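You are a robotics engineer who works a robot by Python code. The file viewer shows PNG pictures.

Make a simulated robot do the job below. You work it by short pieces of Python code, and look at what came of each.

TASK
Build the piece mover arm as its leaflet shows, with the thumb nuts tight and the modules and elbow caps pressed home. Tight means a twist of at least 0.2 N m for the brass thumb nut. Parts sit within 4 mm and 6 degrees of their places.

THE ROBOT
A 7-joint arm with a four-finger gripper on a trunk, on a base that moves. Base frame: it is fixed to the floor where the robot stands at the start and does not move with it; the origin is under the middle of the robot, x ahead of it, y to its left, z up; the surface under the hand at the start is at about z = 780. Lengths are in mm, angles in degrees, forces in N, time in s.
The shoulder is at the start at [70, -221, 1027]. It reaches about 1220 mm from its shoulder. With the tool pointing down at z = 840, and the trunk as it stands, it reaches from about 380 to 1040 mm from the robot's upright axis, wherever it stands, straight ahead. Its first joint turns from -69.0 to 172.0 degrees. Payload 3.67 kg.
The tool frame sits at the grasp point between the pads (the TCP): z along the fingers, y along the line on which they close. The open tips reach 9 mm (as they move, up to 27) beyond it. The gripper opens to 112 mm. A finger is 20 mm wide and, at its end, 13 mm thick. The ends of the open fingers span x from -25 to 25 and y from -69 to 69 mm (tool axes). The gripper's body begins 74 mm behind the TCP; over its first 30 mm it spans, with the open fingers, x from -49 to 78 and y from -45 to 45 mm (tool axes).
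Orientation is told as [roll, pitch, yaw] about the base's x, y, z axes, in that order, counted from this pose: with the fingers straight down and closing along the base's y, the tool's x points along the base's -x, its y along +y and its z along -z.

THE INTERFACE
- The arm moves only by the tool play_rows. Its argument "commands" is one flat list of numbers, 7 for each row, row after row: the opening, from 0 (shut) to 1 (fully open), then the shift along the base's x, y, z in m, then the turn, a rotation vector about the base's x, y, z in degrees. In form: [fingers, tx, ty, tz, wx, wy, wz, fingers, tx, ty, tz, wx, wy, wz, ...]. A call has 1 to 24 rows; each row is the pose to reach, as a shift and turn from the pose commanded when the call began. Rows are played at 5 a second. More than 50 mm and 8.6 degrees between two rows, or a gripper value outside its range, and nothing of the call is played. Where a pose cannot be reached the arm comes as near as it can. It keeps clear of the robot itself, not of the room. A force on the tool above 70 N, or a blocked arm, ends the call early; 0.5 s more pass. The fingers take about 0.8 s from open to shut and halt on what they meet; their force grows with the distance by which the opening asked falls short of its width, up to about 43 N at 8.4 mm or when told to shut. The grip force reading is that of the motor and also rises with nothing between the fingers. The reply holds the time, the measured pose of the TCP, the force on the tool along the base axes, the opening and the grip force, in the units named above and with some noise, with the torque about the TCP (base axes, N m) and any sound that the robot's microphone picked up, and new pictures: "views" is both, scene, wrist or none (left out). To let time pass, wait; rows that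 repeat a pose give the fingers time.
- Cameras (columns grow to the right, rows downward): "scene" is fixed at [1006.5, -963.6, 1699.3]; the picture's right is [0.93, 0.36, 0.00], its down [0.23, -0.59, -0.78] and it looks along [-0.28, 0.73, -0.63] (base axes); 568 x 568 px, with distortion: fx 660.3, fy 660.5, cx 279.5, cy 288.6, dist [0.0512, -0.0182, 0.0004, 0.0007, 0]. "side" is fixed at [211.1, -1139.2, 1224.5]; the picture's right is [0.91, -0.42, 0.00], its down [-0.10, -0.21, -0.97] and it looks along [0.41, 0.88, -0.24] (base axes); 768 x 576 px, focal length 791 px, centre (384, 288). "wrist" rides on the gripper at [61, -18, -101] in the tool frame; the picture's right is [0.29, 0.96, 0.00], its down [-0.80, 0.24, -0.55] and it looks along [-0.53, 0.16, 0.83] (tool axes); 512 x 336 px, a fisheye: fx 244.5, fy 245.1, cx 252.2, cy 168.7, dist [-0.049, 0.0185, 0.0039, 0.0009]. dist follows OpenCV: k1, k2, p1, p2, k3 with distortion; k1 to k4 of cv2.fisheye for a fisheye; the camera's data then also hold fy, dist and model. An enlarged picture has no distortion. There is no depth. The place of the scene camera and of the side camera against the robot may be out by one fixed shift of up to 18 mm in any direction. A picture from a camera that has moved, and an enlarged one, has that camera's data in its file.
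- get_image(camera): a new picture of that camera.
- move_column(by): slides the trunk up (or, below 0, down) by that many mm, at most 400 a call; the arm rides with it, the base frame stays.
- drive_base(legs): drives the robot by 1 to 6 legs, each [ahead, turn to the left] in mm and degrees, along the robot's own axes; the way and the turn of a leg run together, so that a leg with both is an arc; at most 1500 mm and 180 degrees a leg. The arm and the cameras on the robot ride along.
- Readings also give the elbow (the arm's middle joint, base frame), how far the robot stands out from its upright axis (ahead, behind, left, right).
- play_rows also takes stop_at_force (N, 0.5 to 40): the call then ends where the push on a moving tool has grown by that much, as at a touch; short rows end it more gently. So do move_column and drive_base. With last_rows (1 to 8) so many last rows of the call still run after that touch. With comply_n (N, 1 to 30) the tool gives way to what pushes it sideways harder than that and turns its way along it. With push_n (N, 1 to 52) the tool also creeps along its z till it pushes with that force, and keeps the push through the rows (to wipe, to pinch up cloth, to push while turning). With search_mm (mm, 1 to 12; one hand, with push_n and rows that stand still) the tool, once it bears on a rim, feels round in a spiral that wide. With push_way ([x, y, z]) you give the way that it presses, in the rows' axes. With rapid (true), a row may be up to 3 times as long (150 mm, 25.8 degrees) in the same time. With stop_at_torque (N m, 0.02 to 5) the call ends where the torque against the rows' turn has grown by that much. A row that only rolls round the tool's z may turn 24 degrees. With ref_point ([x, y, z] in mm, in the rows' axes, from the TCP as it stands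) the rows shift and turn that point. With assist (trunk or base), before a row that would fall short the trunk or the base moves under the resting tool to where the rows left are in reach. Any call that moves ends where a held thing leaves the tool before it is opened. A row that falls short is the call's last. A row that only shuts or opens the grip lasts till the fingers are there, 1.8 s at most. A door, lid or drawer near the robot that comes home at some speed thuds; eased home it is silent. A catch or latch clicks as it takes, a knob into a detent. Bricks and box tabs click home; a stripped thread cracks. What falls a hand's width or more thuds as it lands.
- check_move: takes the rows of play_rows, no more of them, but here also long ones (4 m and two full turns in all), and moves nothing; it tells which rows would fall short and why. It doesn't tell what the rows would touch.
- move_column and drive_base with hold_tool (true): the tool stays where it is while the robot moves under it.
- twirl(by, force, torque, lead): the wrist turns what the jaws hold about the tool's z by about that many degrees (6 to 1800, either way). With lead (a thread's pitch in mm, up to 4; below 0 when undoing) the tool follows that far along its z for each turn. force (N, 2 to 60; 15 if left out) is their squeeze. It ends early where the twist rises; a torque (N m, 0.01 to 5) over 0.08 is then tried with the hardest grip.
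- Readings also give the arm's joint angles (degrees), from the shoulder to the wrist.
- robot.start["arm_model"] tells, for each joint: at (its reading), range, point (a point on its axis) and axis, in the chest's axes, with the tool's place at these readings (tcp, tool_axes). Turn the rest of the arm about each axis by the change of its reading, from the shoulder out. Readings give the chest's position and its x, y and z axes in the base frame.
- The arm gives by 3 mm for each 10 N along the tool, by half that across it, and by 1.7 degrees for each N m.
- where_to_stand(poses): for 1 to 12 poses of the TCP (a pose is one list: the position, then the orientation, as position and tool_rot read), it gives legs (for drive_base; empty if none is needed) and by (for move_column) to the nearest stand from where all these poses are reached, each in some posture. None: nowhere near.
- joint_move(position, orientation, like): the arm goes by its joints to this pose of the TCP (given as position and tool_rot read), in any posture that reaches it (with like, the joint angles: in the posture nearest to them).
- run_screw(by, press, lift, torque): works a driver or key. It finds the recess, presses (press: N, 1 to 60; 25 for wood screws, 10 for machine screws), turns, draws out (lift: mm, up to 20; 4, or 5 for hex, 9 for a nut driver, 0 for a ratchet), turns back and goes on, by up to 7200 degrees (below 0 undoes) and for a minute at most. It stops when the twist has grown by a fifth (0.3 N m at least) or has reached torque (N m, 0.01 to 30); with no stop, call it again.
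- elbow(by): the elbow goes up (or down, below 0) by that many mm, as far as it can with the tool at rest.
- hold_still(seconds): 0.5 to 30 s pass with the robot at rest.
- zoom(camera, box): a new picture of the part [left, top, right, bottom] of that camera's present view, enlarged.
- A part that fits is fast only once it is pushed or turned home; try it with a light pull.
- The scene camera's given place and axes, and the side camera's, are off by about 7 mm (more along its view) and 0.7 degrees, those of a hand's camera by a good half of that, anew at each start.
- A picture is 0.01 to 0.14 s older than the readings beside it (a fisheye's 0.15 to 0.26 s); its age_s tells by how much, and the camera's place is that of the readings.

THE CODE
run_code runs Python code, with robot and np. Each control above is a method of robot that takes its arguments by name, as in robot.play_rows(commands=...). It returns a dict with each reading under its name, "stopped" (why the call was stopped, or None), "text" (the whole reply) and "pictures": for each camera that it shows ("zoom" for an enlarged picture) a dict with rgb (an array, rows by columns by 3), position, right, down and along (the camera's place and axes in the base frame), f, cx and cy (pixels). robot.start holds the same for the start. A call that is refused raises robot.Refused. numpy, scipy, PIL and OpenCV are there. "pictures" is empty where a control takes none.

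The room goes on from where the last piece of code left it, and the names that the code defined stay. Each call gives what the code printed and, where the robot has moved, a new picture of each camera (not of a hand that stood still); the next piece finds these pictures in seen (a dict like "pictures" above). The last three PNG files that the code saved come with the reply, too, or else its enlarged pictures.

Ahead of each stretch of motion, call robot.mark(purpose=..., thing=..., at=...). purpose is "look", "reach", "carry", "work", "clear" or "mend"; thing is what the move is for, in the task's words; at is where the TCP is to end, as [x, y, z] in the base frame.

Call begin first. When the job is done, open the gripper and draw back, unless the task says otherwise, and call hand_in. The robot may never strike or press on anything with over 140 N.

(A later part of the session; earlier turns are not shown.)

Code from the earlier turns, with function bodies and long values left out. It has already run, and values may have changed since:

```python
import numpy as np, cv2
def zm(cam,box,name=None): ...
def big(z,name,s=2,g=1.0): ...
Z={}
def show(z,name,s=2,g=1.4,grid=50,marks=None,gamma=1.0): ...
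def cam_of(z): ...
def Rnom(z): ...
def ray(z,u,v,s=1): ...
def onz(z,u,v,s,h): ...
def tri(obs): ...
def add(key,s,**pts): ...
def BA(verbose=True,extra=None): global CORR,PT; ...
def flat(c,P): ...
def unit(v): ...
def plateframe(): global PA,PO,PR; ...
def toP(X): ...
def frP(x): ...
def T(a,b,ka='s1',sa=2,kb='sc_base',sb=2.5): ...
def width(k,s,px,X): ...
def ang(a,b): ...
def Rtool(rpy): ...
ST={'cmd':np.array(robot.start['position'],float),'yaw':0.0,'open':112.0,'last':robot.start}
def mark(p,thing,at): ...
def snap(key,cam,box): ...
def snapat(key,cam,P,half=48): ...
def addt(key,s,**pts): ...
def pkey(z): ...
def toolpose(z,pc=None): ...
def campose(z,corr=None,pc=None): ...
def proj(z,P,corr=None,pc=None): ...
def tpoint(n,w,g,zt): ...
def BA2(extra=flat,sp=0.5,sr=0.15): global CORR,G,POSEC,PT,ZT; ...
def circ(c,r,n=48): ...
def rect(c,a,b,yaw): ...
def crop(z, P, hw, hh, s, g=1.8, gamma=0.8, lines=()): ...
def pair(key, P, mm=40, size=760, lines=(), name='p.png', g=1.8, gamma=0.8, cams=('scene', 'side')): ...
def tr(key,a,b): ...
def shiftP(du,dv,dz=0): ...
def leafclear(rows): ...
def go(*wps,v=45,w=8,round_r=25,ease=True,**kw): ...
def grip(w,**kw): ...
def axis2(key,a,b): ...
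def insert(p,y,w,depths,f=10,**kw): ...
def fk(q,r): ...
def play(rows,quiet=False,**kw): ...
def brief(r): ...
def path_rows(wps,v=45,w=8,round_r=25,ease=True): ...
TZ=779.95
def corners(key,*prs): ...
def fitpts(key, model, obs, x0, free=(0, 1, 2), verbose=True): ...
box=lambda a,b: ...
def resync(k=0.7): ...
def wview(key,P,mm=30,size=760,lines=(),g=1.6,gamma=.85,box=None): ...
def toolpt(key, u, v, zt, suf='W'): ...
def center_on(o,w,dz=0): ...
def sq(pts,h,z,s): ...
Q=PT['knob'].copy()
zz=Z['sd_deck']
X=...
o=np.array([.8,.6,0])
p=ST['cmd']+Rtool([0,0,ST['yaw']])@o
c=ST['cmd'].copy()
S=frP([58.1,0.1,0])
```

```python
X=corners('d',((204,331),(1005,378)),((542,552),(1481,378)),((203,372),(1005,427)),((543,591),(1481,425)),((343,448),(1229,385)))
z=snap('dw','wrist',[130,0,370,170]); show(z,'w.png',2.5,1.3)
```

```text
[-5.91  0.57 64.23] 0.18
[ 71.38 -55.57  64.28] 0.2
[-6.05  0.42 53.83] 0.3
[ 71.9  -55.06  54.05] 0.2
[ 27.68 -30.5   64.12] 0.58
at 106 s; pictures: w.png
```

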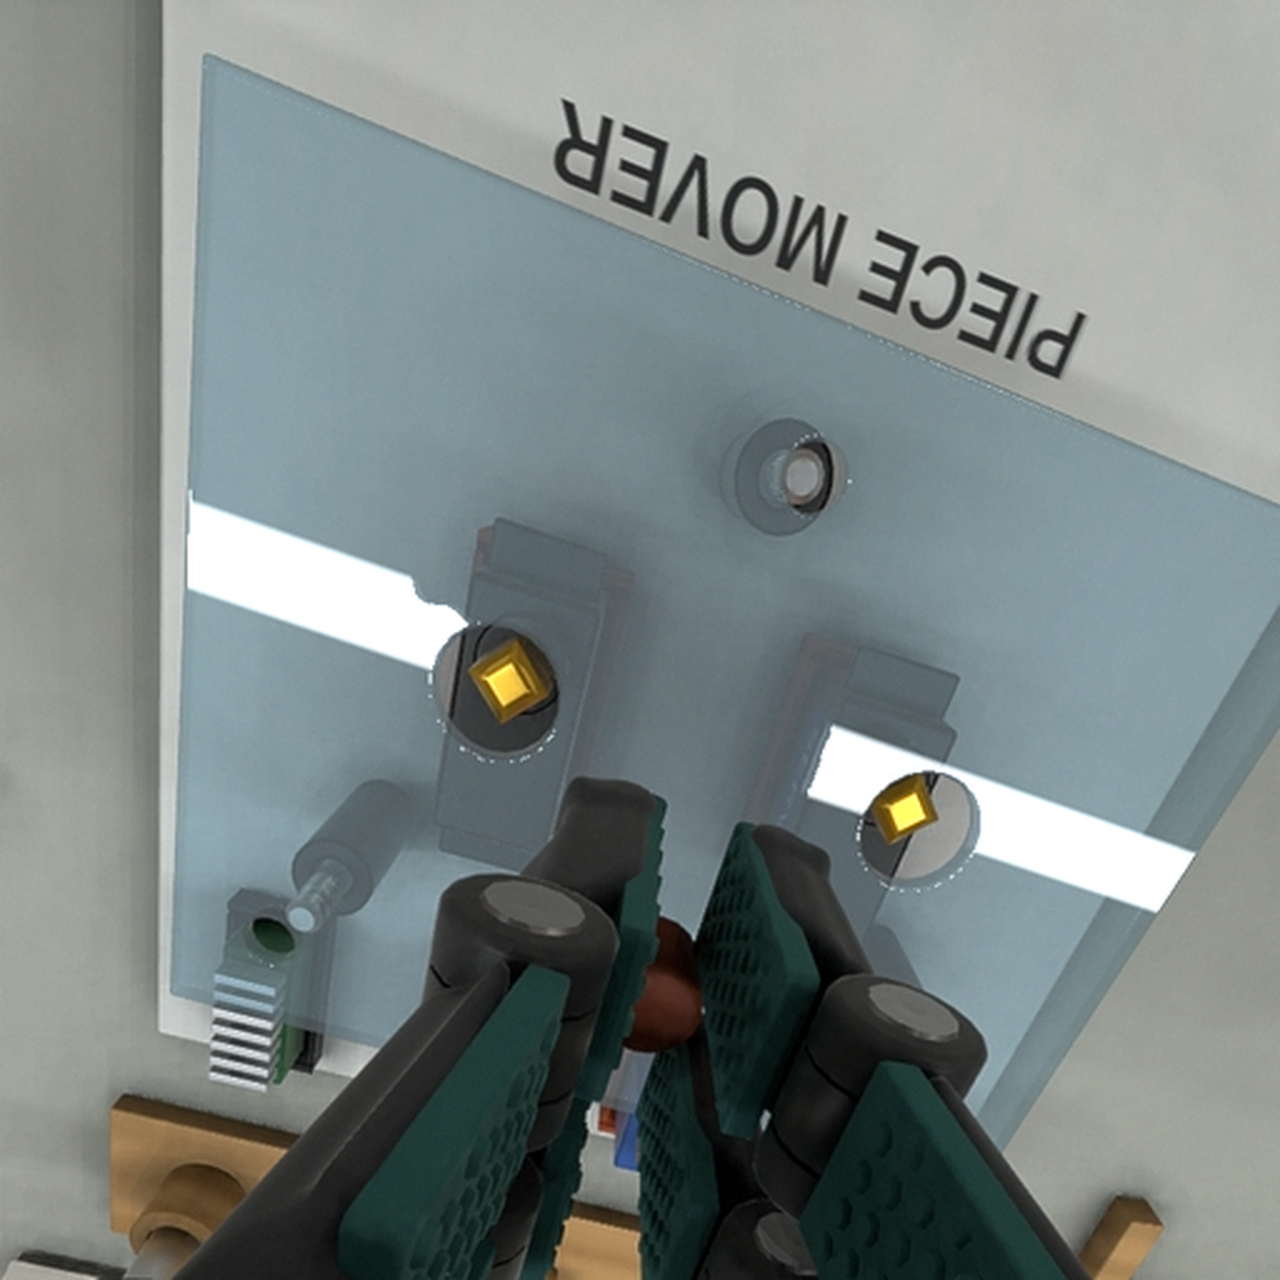

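```python
r0=toP(ST['last']['position'])
p=shiftP(0,.3)
r=insert(p,ST['yaw']+.5,0,(1,3,6,9,12,16,19,22,24,26,27.5),f=6)
print('moved',toP(r['position'])-r0)
pair('d',frP([33,0,45]),70,size=780)
```

```text
t 107.6 pos [698.8, 44.8, 877.8] P [57.3  0.5 89.4] cmdP [58.1  0.4 89.4] rot [0.3, 0.0, 11.7] F [-1.1, 0.0, 0.8] T [-0.08, -0.06, 0.07] open 10.6 gf 42.3 j7 -117.3
    ["stopped in row 5: the force on the tool changed by as much as was asked; the commanded pose now lies on the row's line, as far along as the tool got"]
moved [-0.19607049  0.03945078 -5.        ]
at 108 s; pictures: scene, wrist, side, p.png
```

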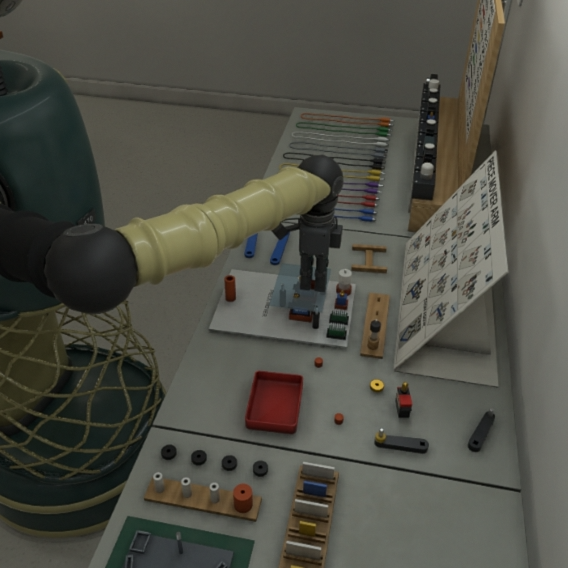

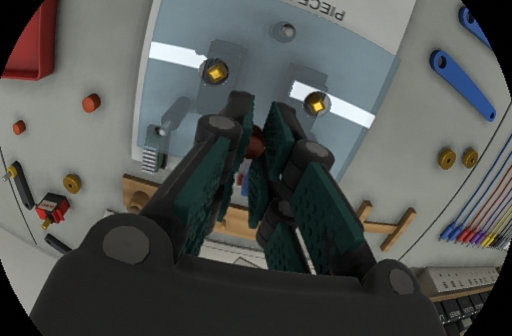

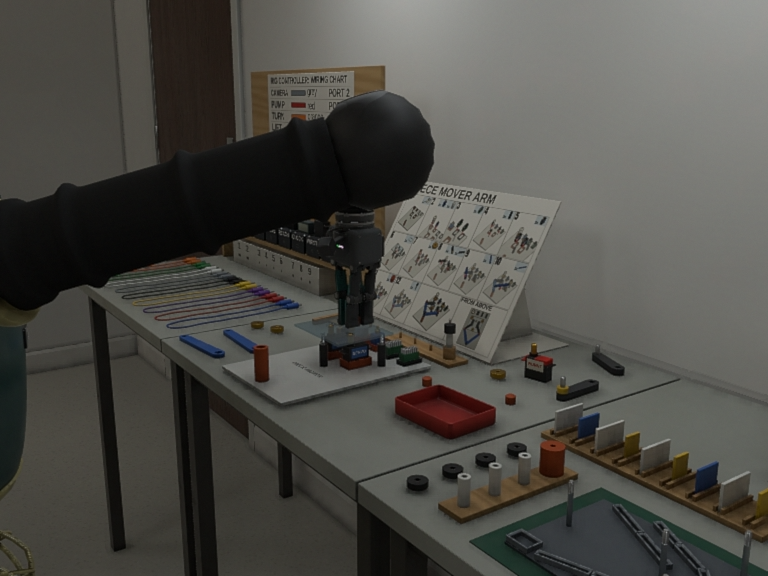

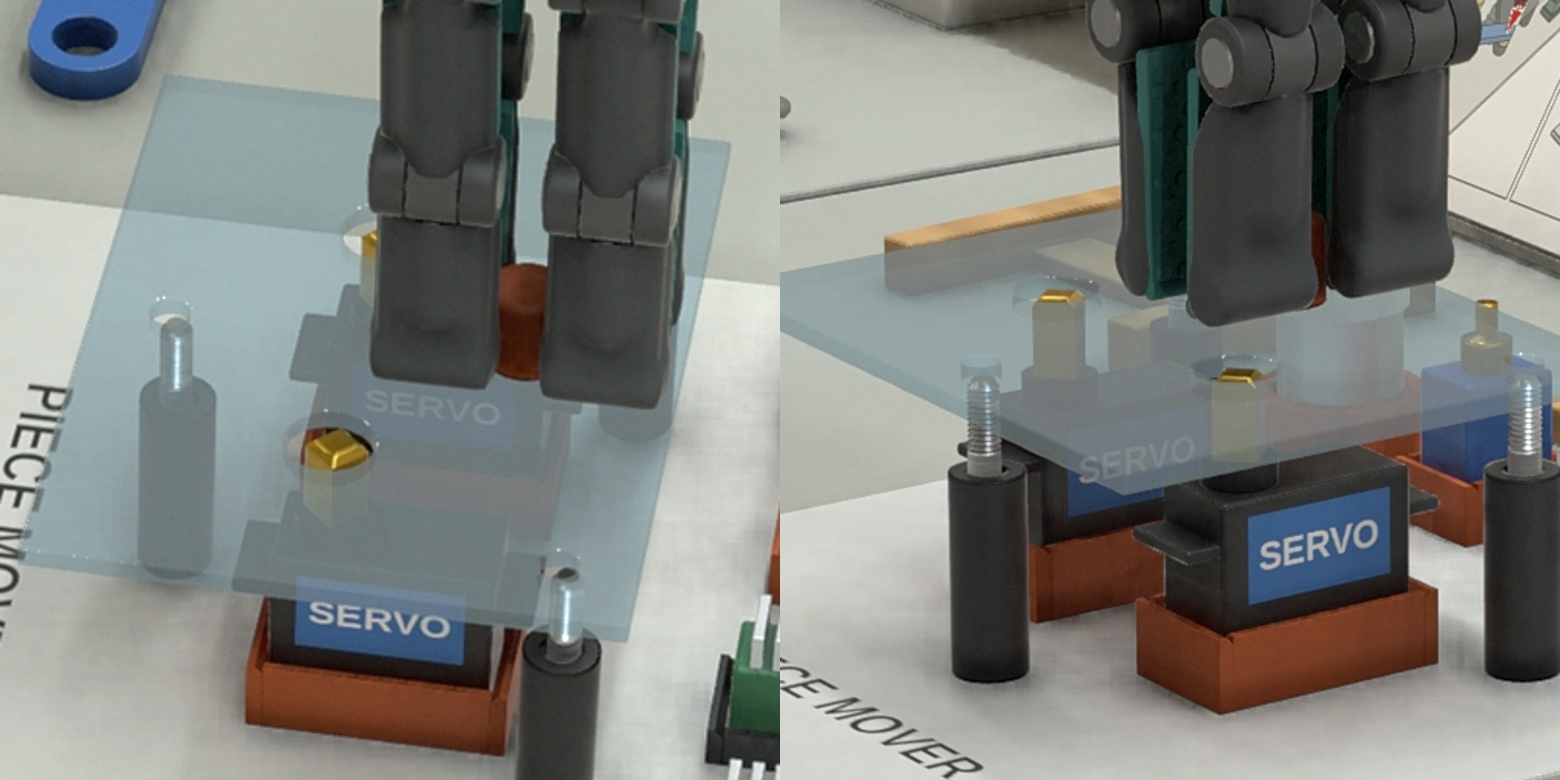

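```python
pair('f',frP([-6,0,55]),11,size=500,name='a.png',g=1.6)
pair('r',frP([72,-55,55]),11,size=500,name='b.png',g=1.6)
z=snap('dw','wrist',[150,0,350,150]); show(z,'w.png',2.5,1.3)
```

```text
at 108 s; pictures: a.png, b.png, w.png
```

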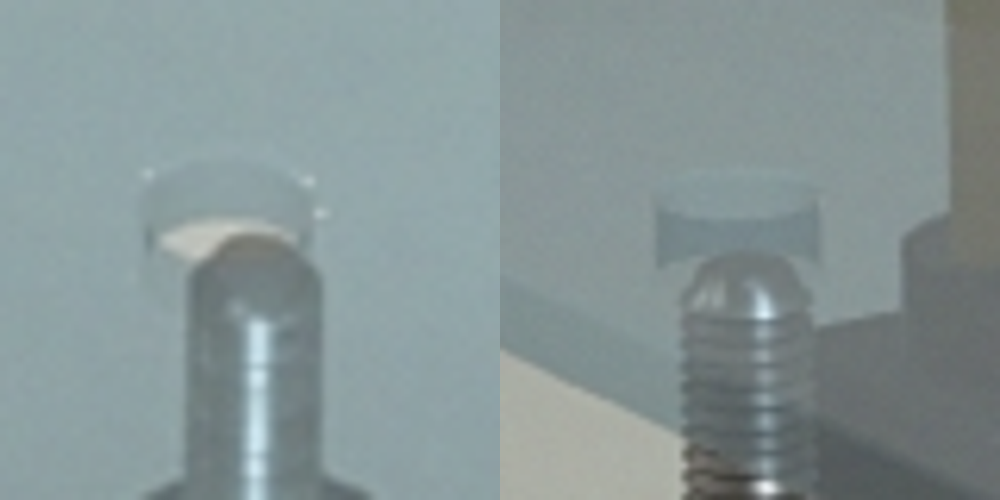

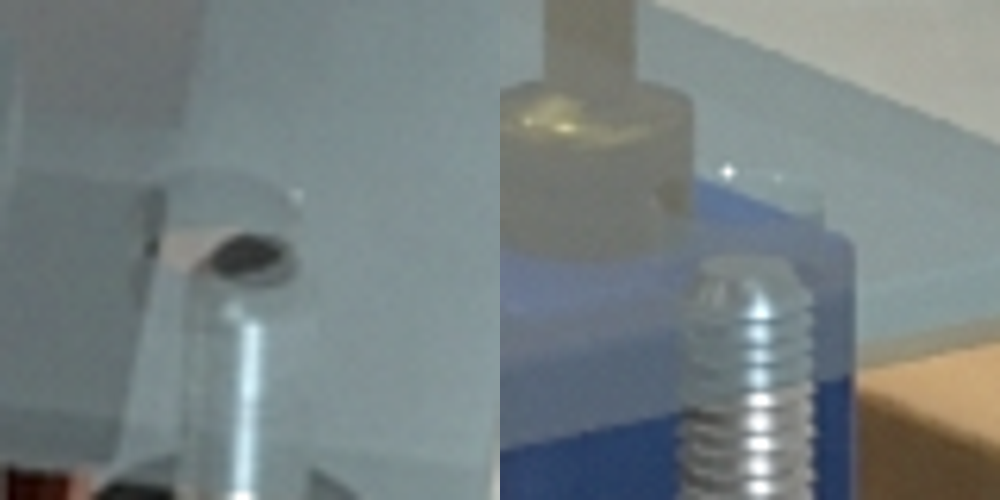

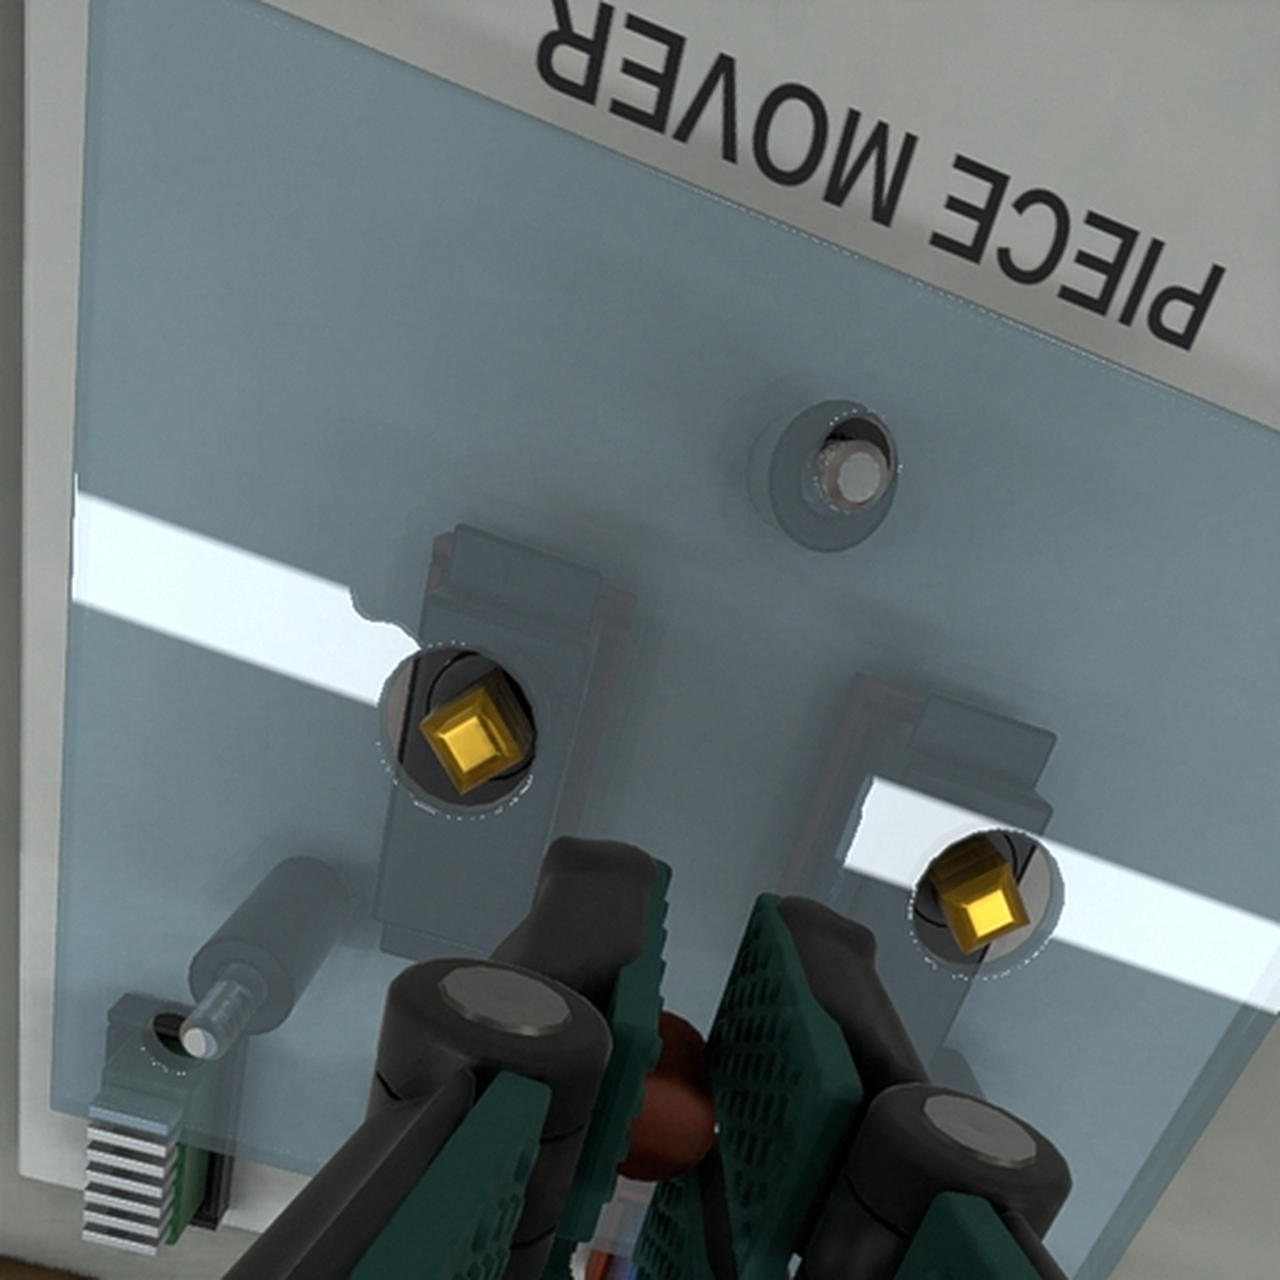

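```python
for k,a,b,c_,d_ in (('f',(229,240),(739,230),(256,290),(749,300)),('r',(224,240),(742,230),(252,290),(747,300))):
    A,_=axis2(k,a,b); B,_=axis2(k,c_,d_); print(toP(A).round(2),(toP(B)-toP(A)).round(2))
ST['cmd']+=[0,0,-.3]
r0=toP(ST['last']['position'])
p=shiftP(1.2,1.0)
r=insert(p,ST['yaw'],0,(0,.8,2,4,7,11,14,17,19,21,22.5),f=8)
print('moved',toP(r['position'])-r0)
pair('d',frP([33,0,45]),70,size=780)
```

```text
[-6.94 -0.86 56.09] [ 1.04  1.   -3.4 ]
[ 70.81 -56.14  56.51] [ 1.23  1.34 -3.85]
t 110.0 pos [700.7, 45.6, 862.0] P [59.3  0.9 73.6] cmdP [59.3  1.4 73.6] rot [0.3, 0.0, 11.8] F [-0.4, -0.1, -0.8] T [0.01, 0.03, 0.03] open 10.6 gf 42.8 j7 -117.2
    ["stopped in row 10: the force on the tool changed by as much as was asked; the commanded pose now lies on the row's line, as far along as the tool got"]
moved [  2.02047276   0.4094995  -15.8       ]
at 110 s; pictures: scene, wrist, side, p.png
```

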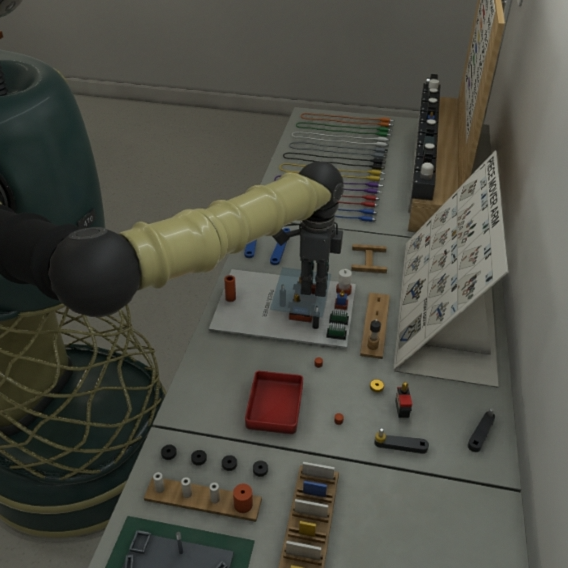

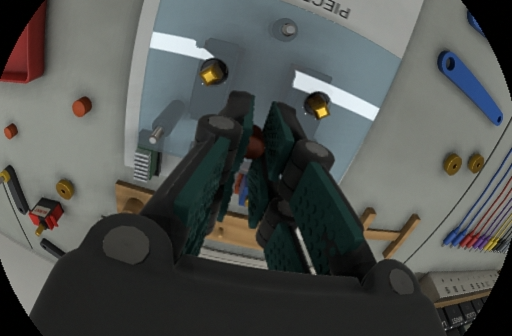

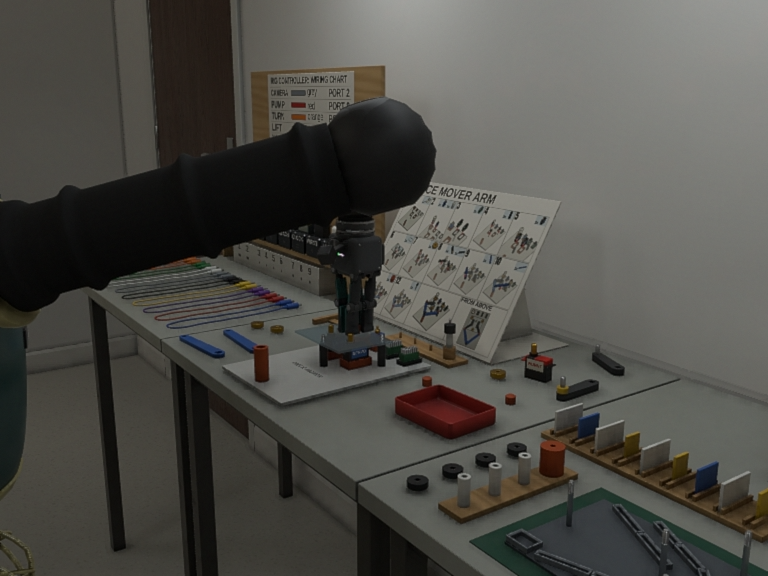

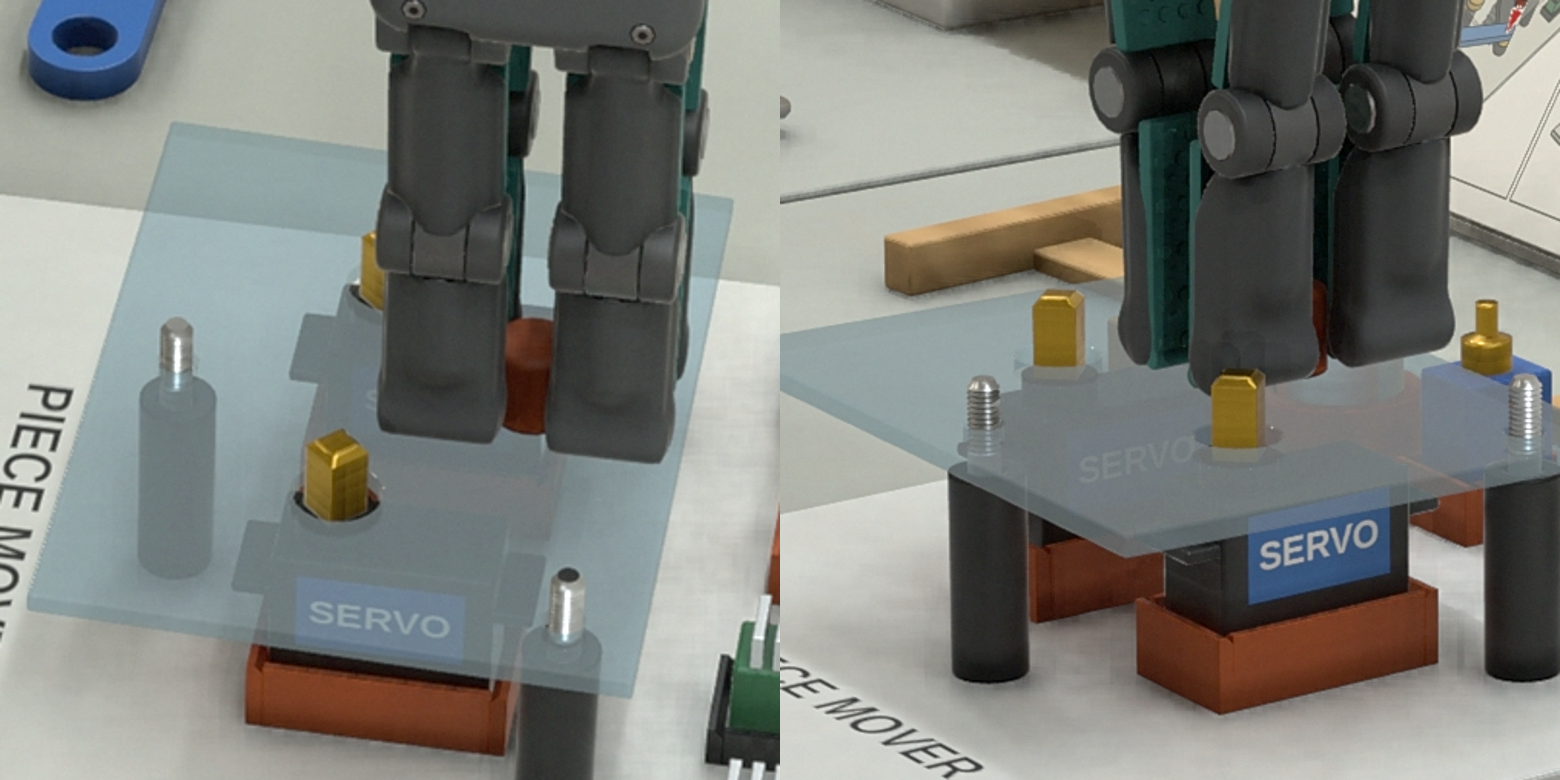

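```python
pair('f',frP([-6,0,43]),11,size=500,name='a.png',g=1.6)
pair('r',frP([72,-55,43]),11,size=500,name='b.png',g=1.6)
z=snap('dw','wrist',[150,0,350,150]); show(z,'w.png',2.5,1.3)
```

```text
at 110 s; pictures: a.png, b.png, w.png
```

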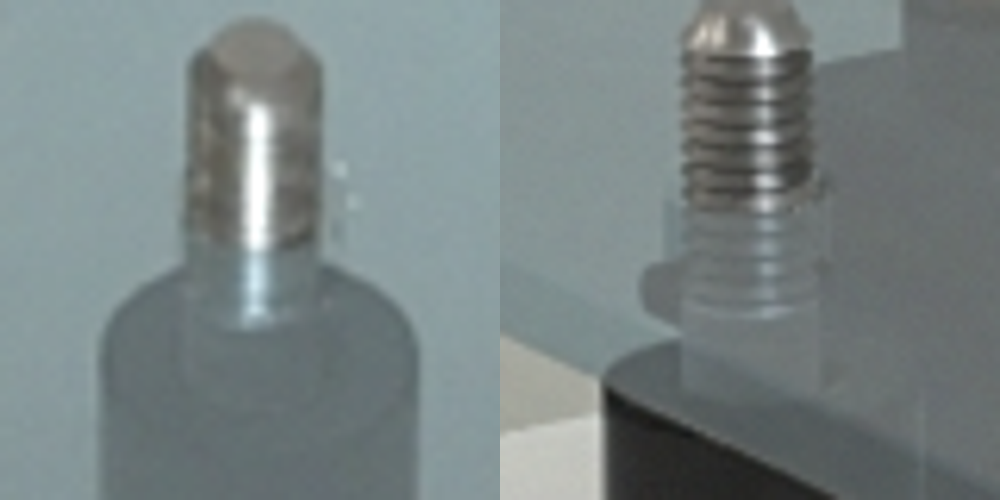

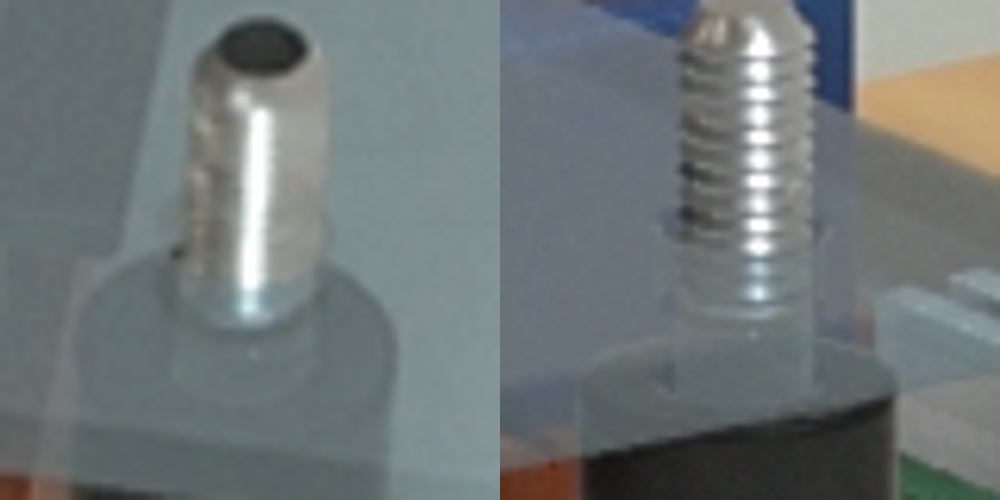

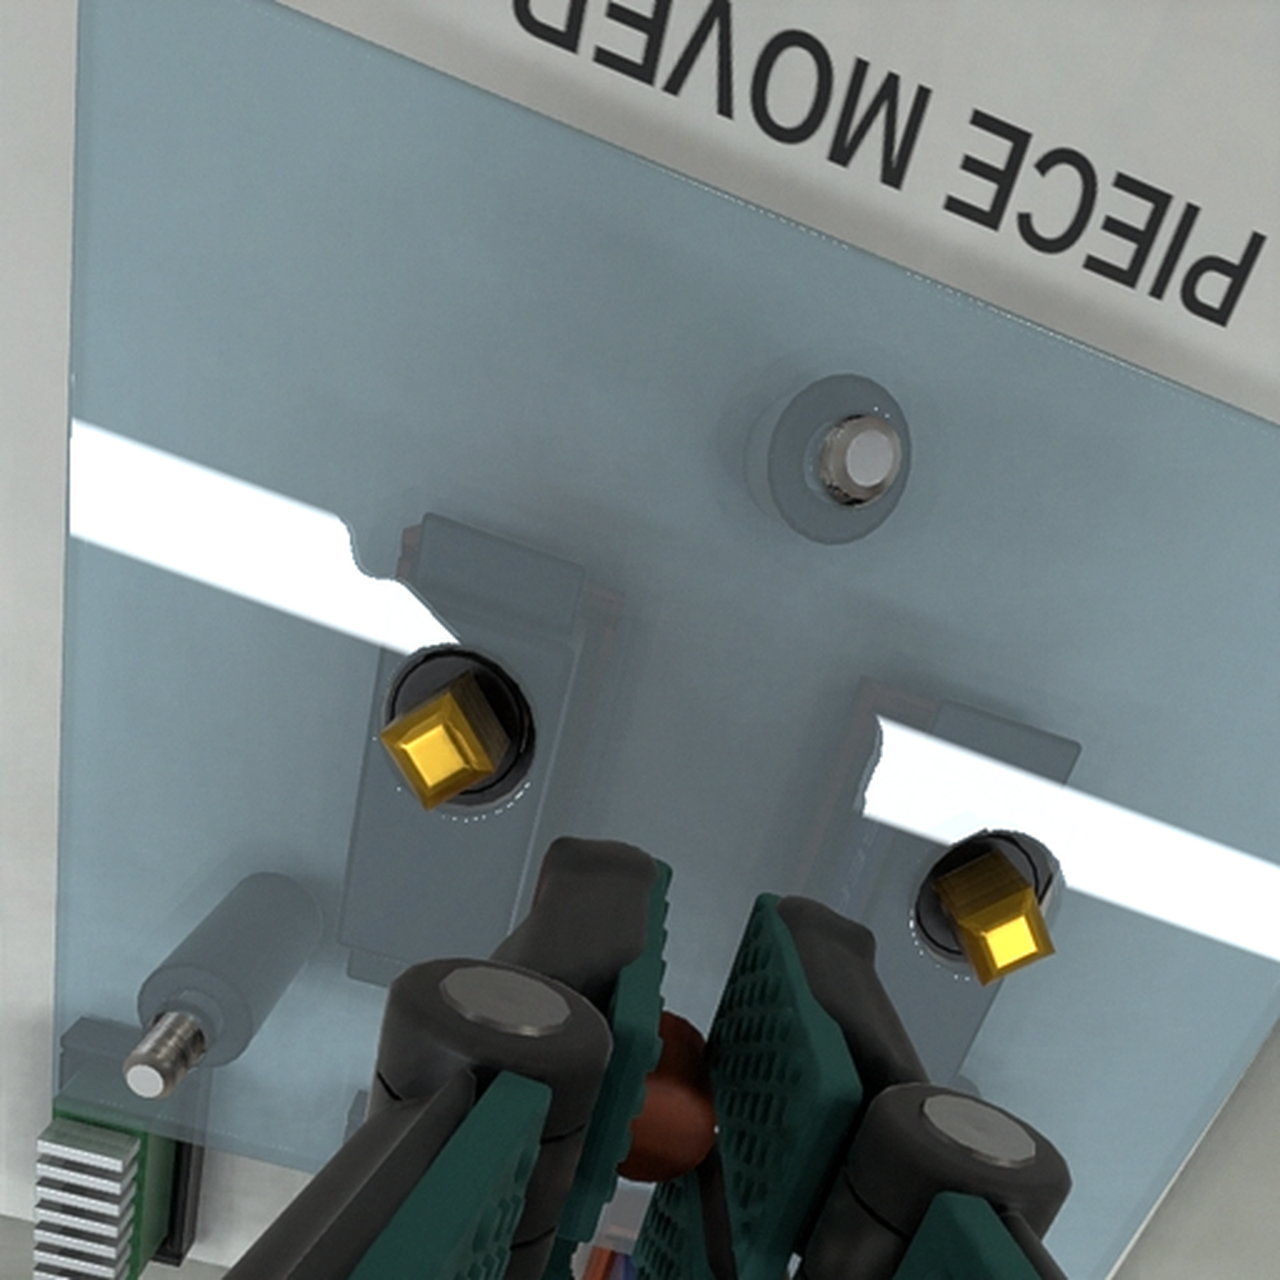

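```python
r0=toP(ST['last']['position'])
p=shiftP(-.6,-.2)
r=insert(p,ST['yaw']+.3,0,(0,.6,1.6,3,4.5,6),f=9)
print('moved',toP(r['position'])-r0)
pair('f',frP([-6,0,43]),11,size=500,name='a.png',g=1.6)
pair('r',frP([72,-55,43]),11,size=500,name='b.png',g=1.6)
```

```text
t 111.4 pos [700.0, 46.2, 859.2] P [58.7  1.6 70.8] cmdP [58.7  1.2 67.6] rot [0.4, -0.1, 12.4] F [0.0, 0.0, 5.6] T [0.02, -0.15, 0.05] open 10.6 gf 43.1 j7 -117.6
moved [-0.56789435  0.7262892  -2.8       ]
at 111 s; pictures: scene, wrist, side, a.png, b.png
```

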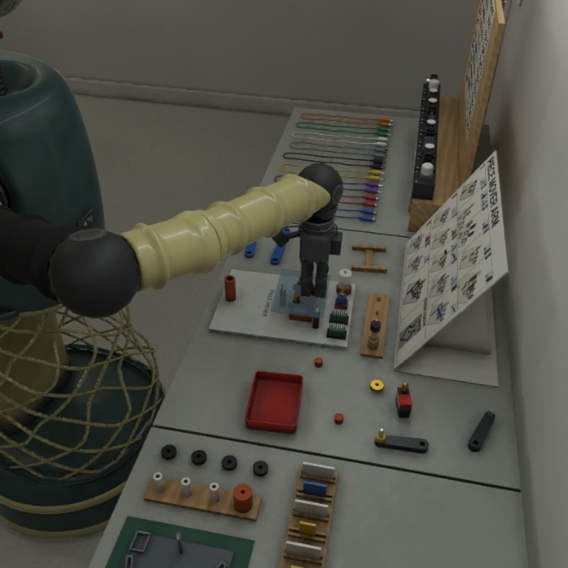

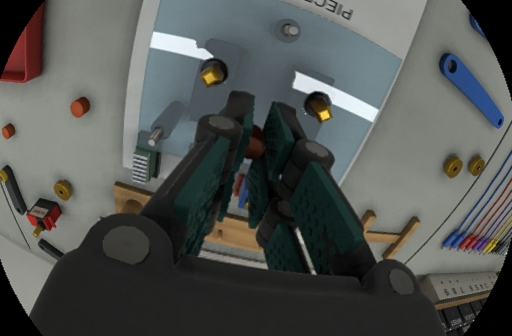

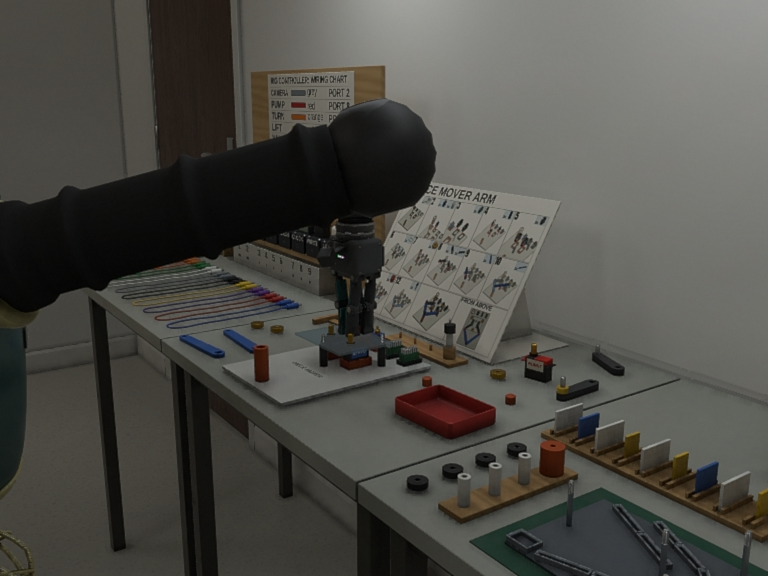

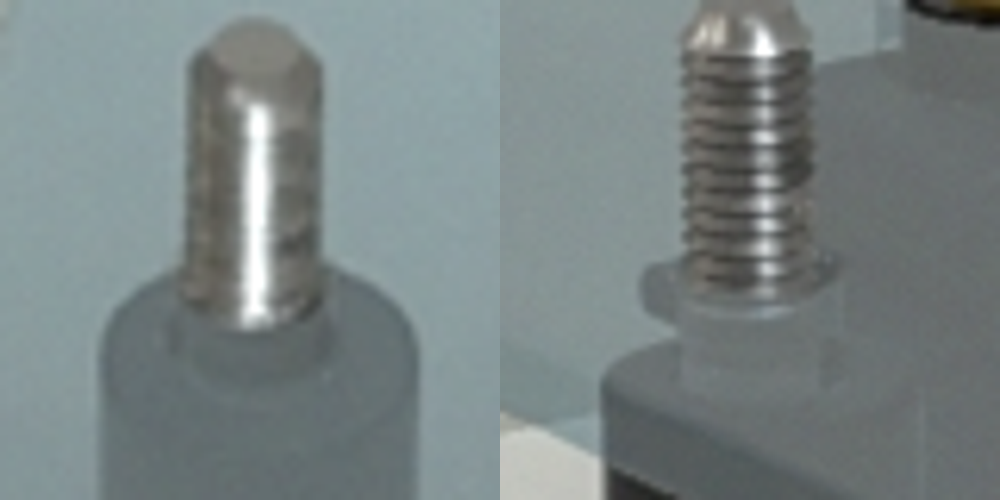

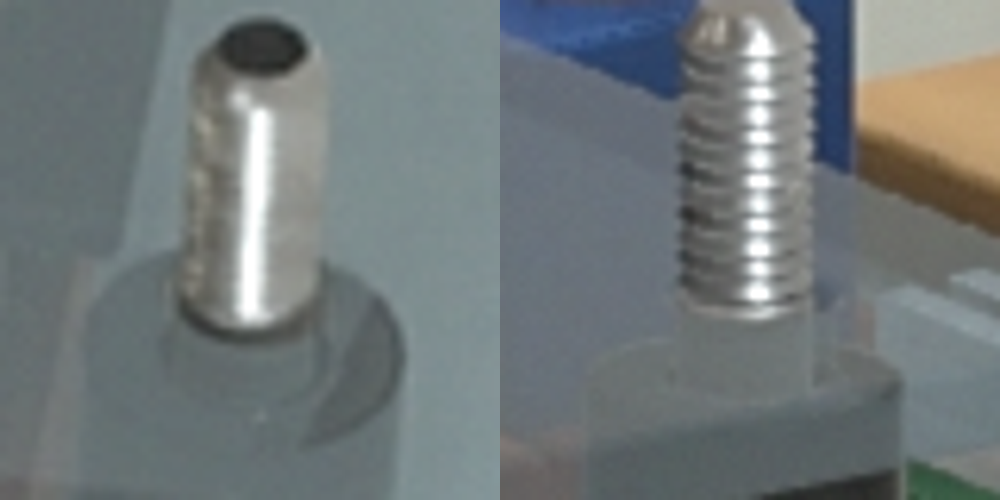

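```python
c=ST['cmd'].copy()
print([(n,PT[n].round(1)) for n in ('n1','n2','n3')])
Q=PT['n3'].copy()
mark('clear','deck',[c[0],c[1],890])
play([[c[0],c[1],c[2]+2.5,ST['yaw'],20]],quiet=True)
mark('reach','thumb nut',[Q[0],Q[1],810])
go((c[0],c[1],895,ST['yaw'],20),(800,-85,895,PA,34),(Q[0],Q[1],875,PA,38),(Q[0],Q[1],813,PA,38),round_r=22,ease=2)
wview('s',Q,30).save('w.png')
pair('s',Q+[0,0,0],35,size=600)
pair('d',frP([33,0,42]),80,size=700,name='a.png')
```

```text
[('n1', array([605.5, 316.7, 790.4])), ('n2', array([631.6, 272.3, 790.3])), ('n3', array([ 880.2, -113.1,  790.1]))]
t 115.3 pos [880.3, -111.8, 812.7] P [ 204.3 -188.8   24.3] cmdP [ 204.  -190.1   24.6] rot [0.1, 0.2, 11.3] F [-0.8, 0.1, 0.0] T [-0.01, 0.01, -0.06] open 37.4 gf 0.1 j7 -143.6
at 115 s; pictures: scene, wrist, side, w.png, p.png, a.png
```

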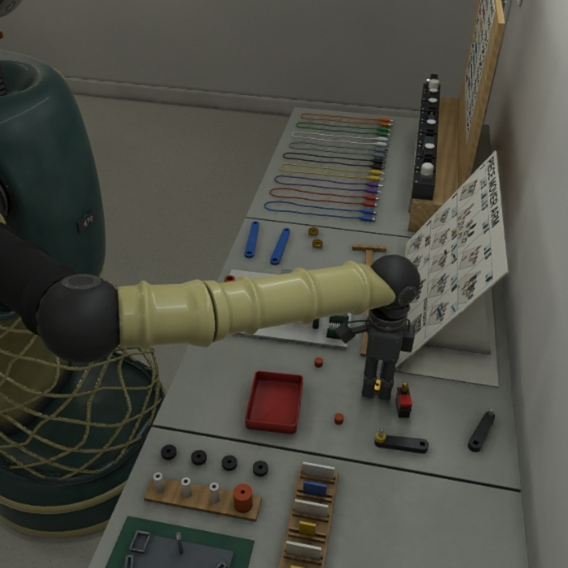

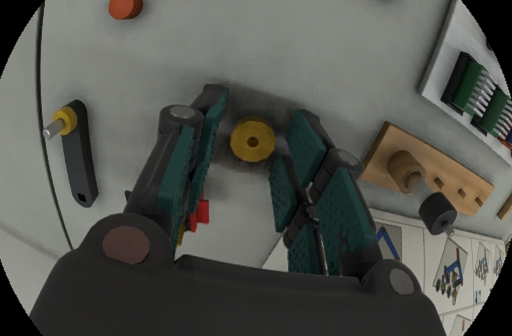

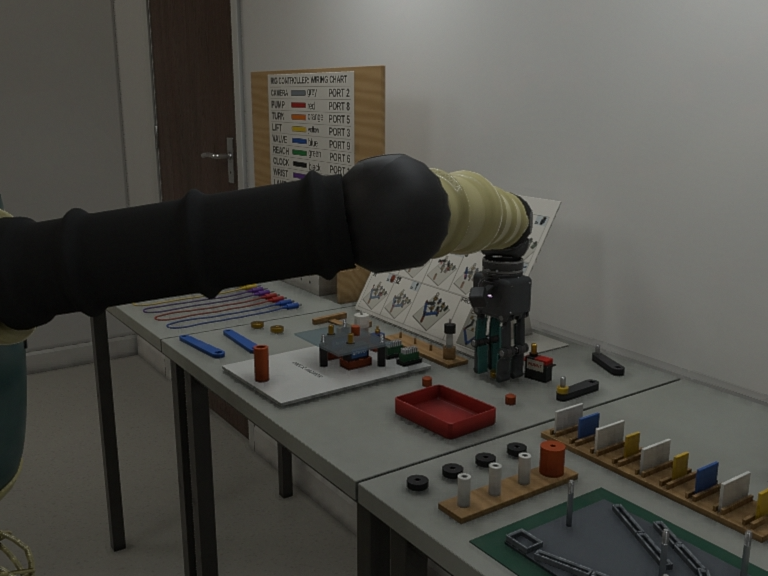

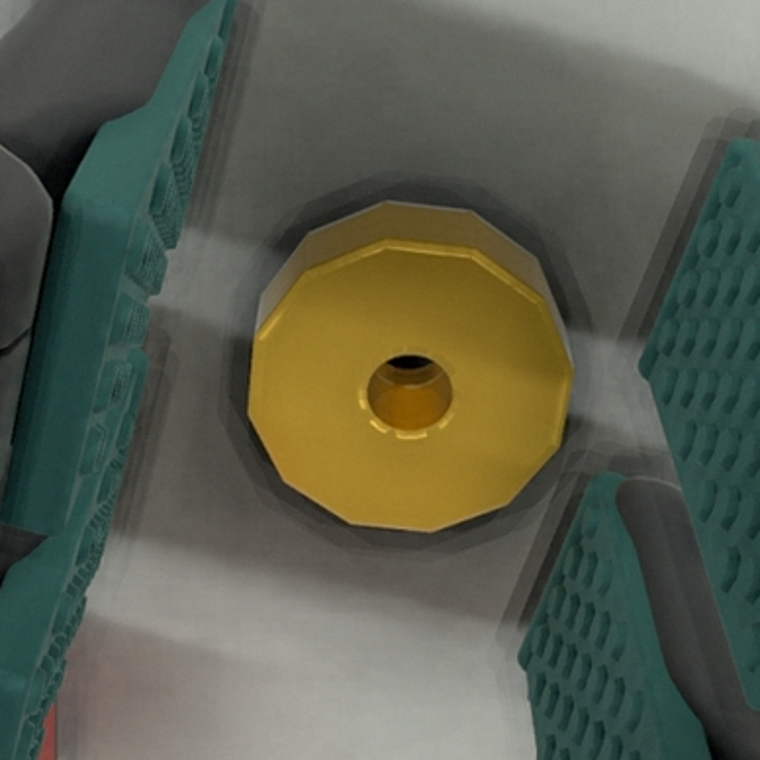

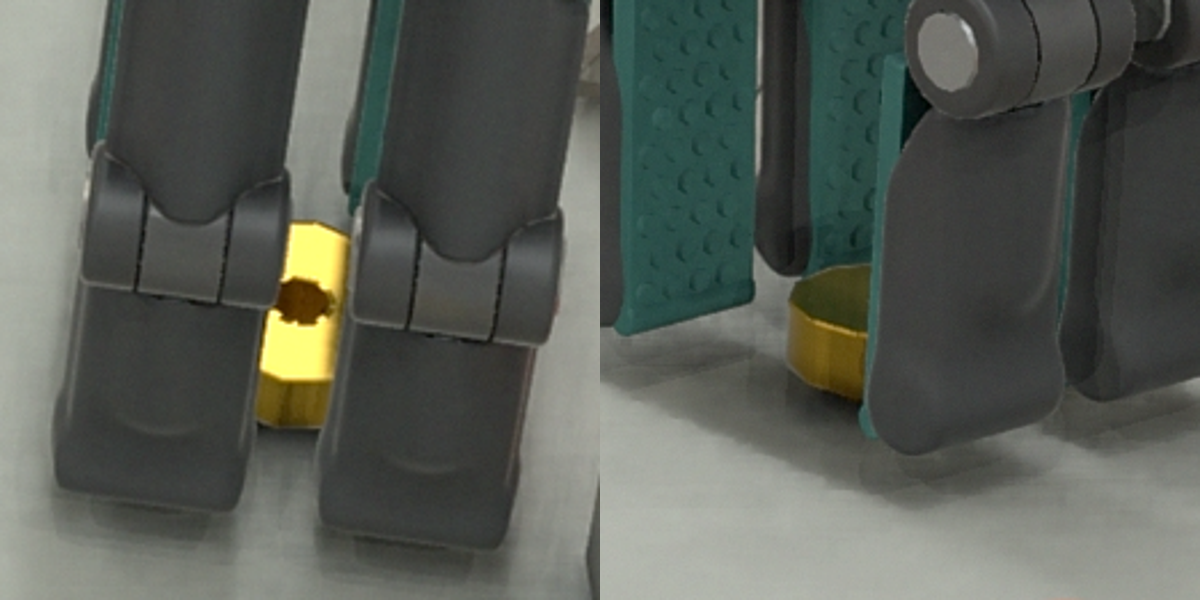

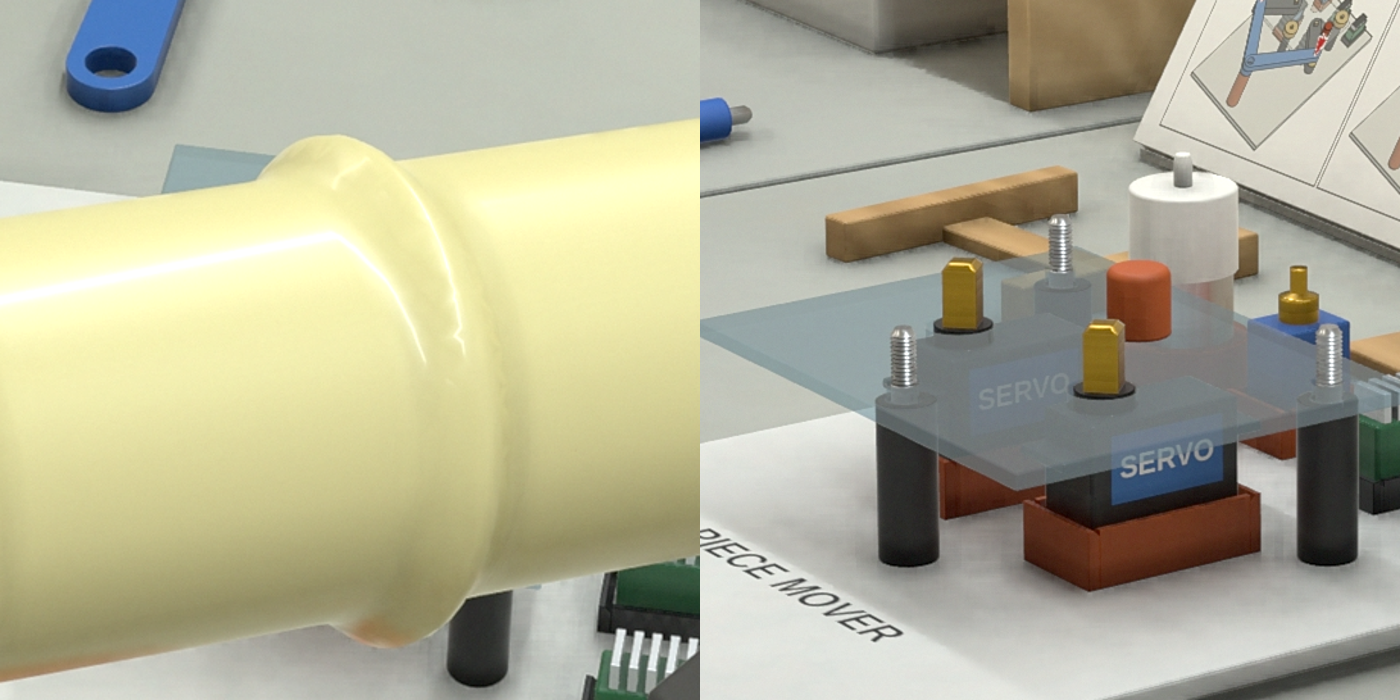

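```python
o=toolpt('s',410,392,812.7-790.2); print(o)
print('tip',fitpts('s',[(-25,19.3,0)],[('R',0,627,336)],[204.3,-188.8,0,0],free=(0,2))+[0,0,PO[2],0])
p=ST['cmd']+Rtool([0,0,ST['yaw']])@np.array([o[0],o[1],0])*.8; p[2]-=2.5
play([[*p,ST['yaw'],33]],quiet=True)
grip(16)
c=ST['cmd'].copy(); S=PT['pRt'].copy()
mark('carry','thumb nut',[S[0],S[1],872])
r=go((c[0],c[1],880,PA,16),(800,-85,892,PA,16),(S[0],S[1],896,PA,16),(S[0],S[1],876.5,PA,16),round_r=22,ease=2)
pair('n',S+[0,0,6],24)
wview('n',ST['cmd']-[0,0,20],22,size=700).save('w.png')
```

```text
[-0.08004846  1.2517686  22.5       ]
fit [ 205.32 -188.8    -3.86    0.  ] res [ 0. -0.]
tip [ 205.31986148 -188.8         784.54512866    0.        ]
t 116.8 pos [880.8, -112.5, 810.2] P [ 204.7 -189.6   21.8] cmdP [ 204.  -189.1   22.1] rot [0.2, 0.2, 11.3] F [0.0, -1.0, -0.2] T [0.0, -0.02, -0.03] open 23.6 gf 34.3 j7 -143.5
    ['mean force: [-0.03, -0.15, 0.44]']
t 119.3 pos [724.1, -7.0, 876.6] P [ 71.9 -55.3  88.2] cmdP [ 72.  -54.8  88.1] rot [0.1, -0.2, 11.5] F [-0.3, 0.0, -0.4] T [0.01, -0.01, -0.02] open 23.4 gf 33.8 j7 -122.0
at 119 s; pictures: scene, wrist, side, p.png, w.png
```

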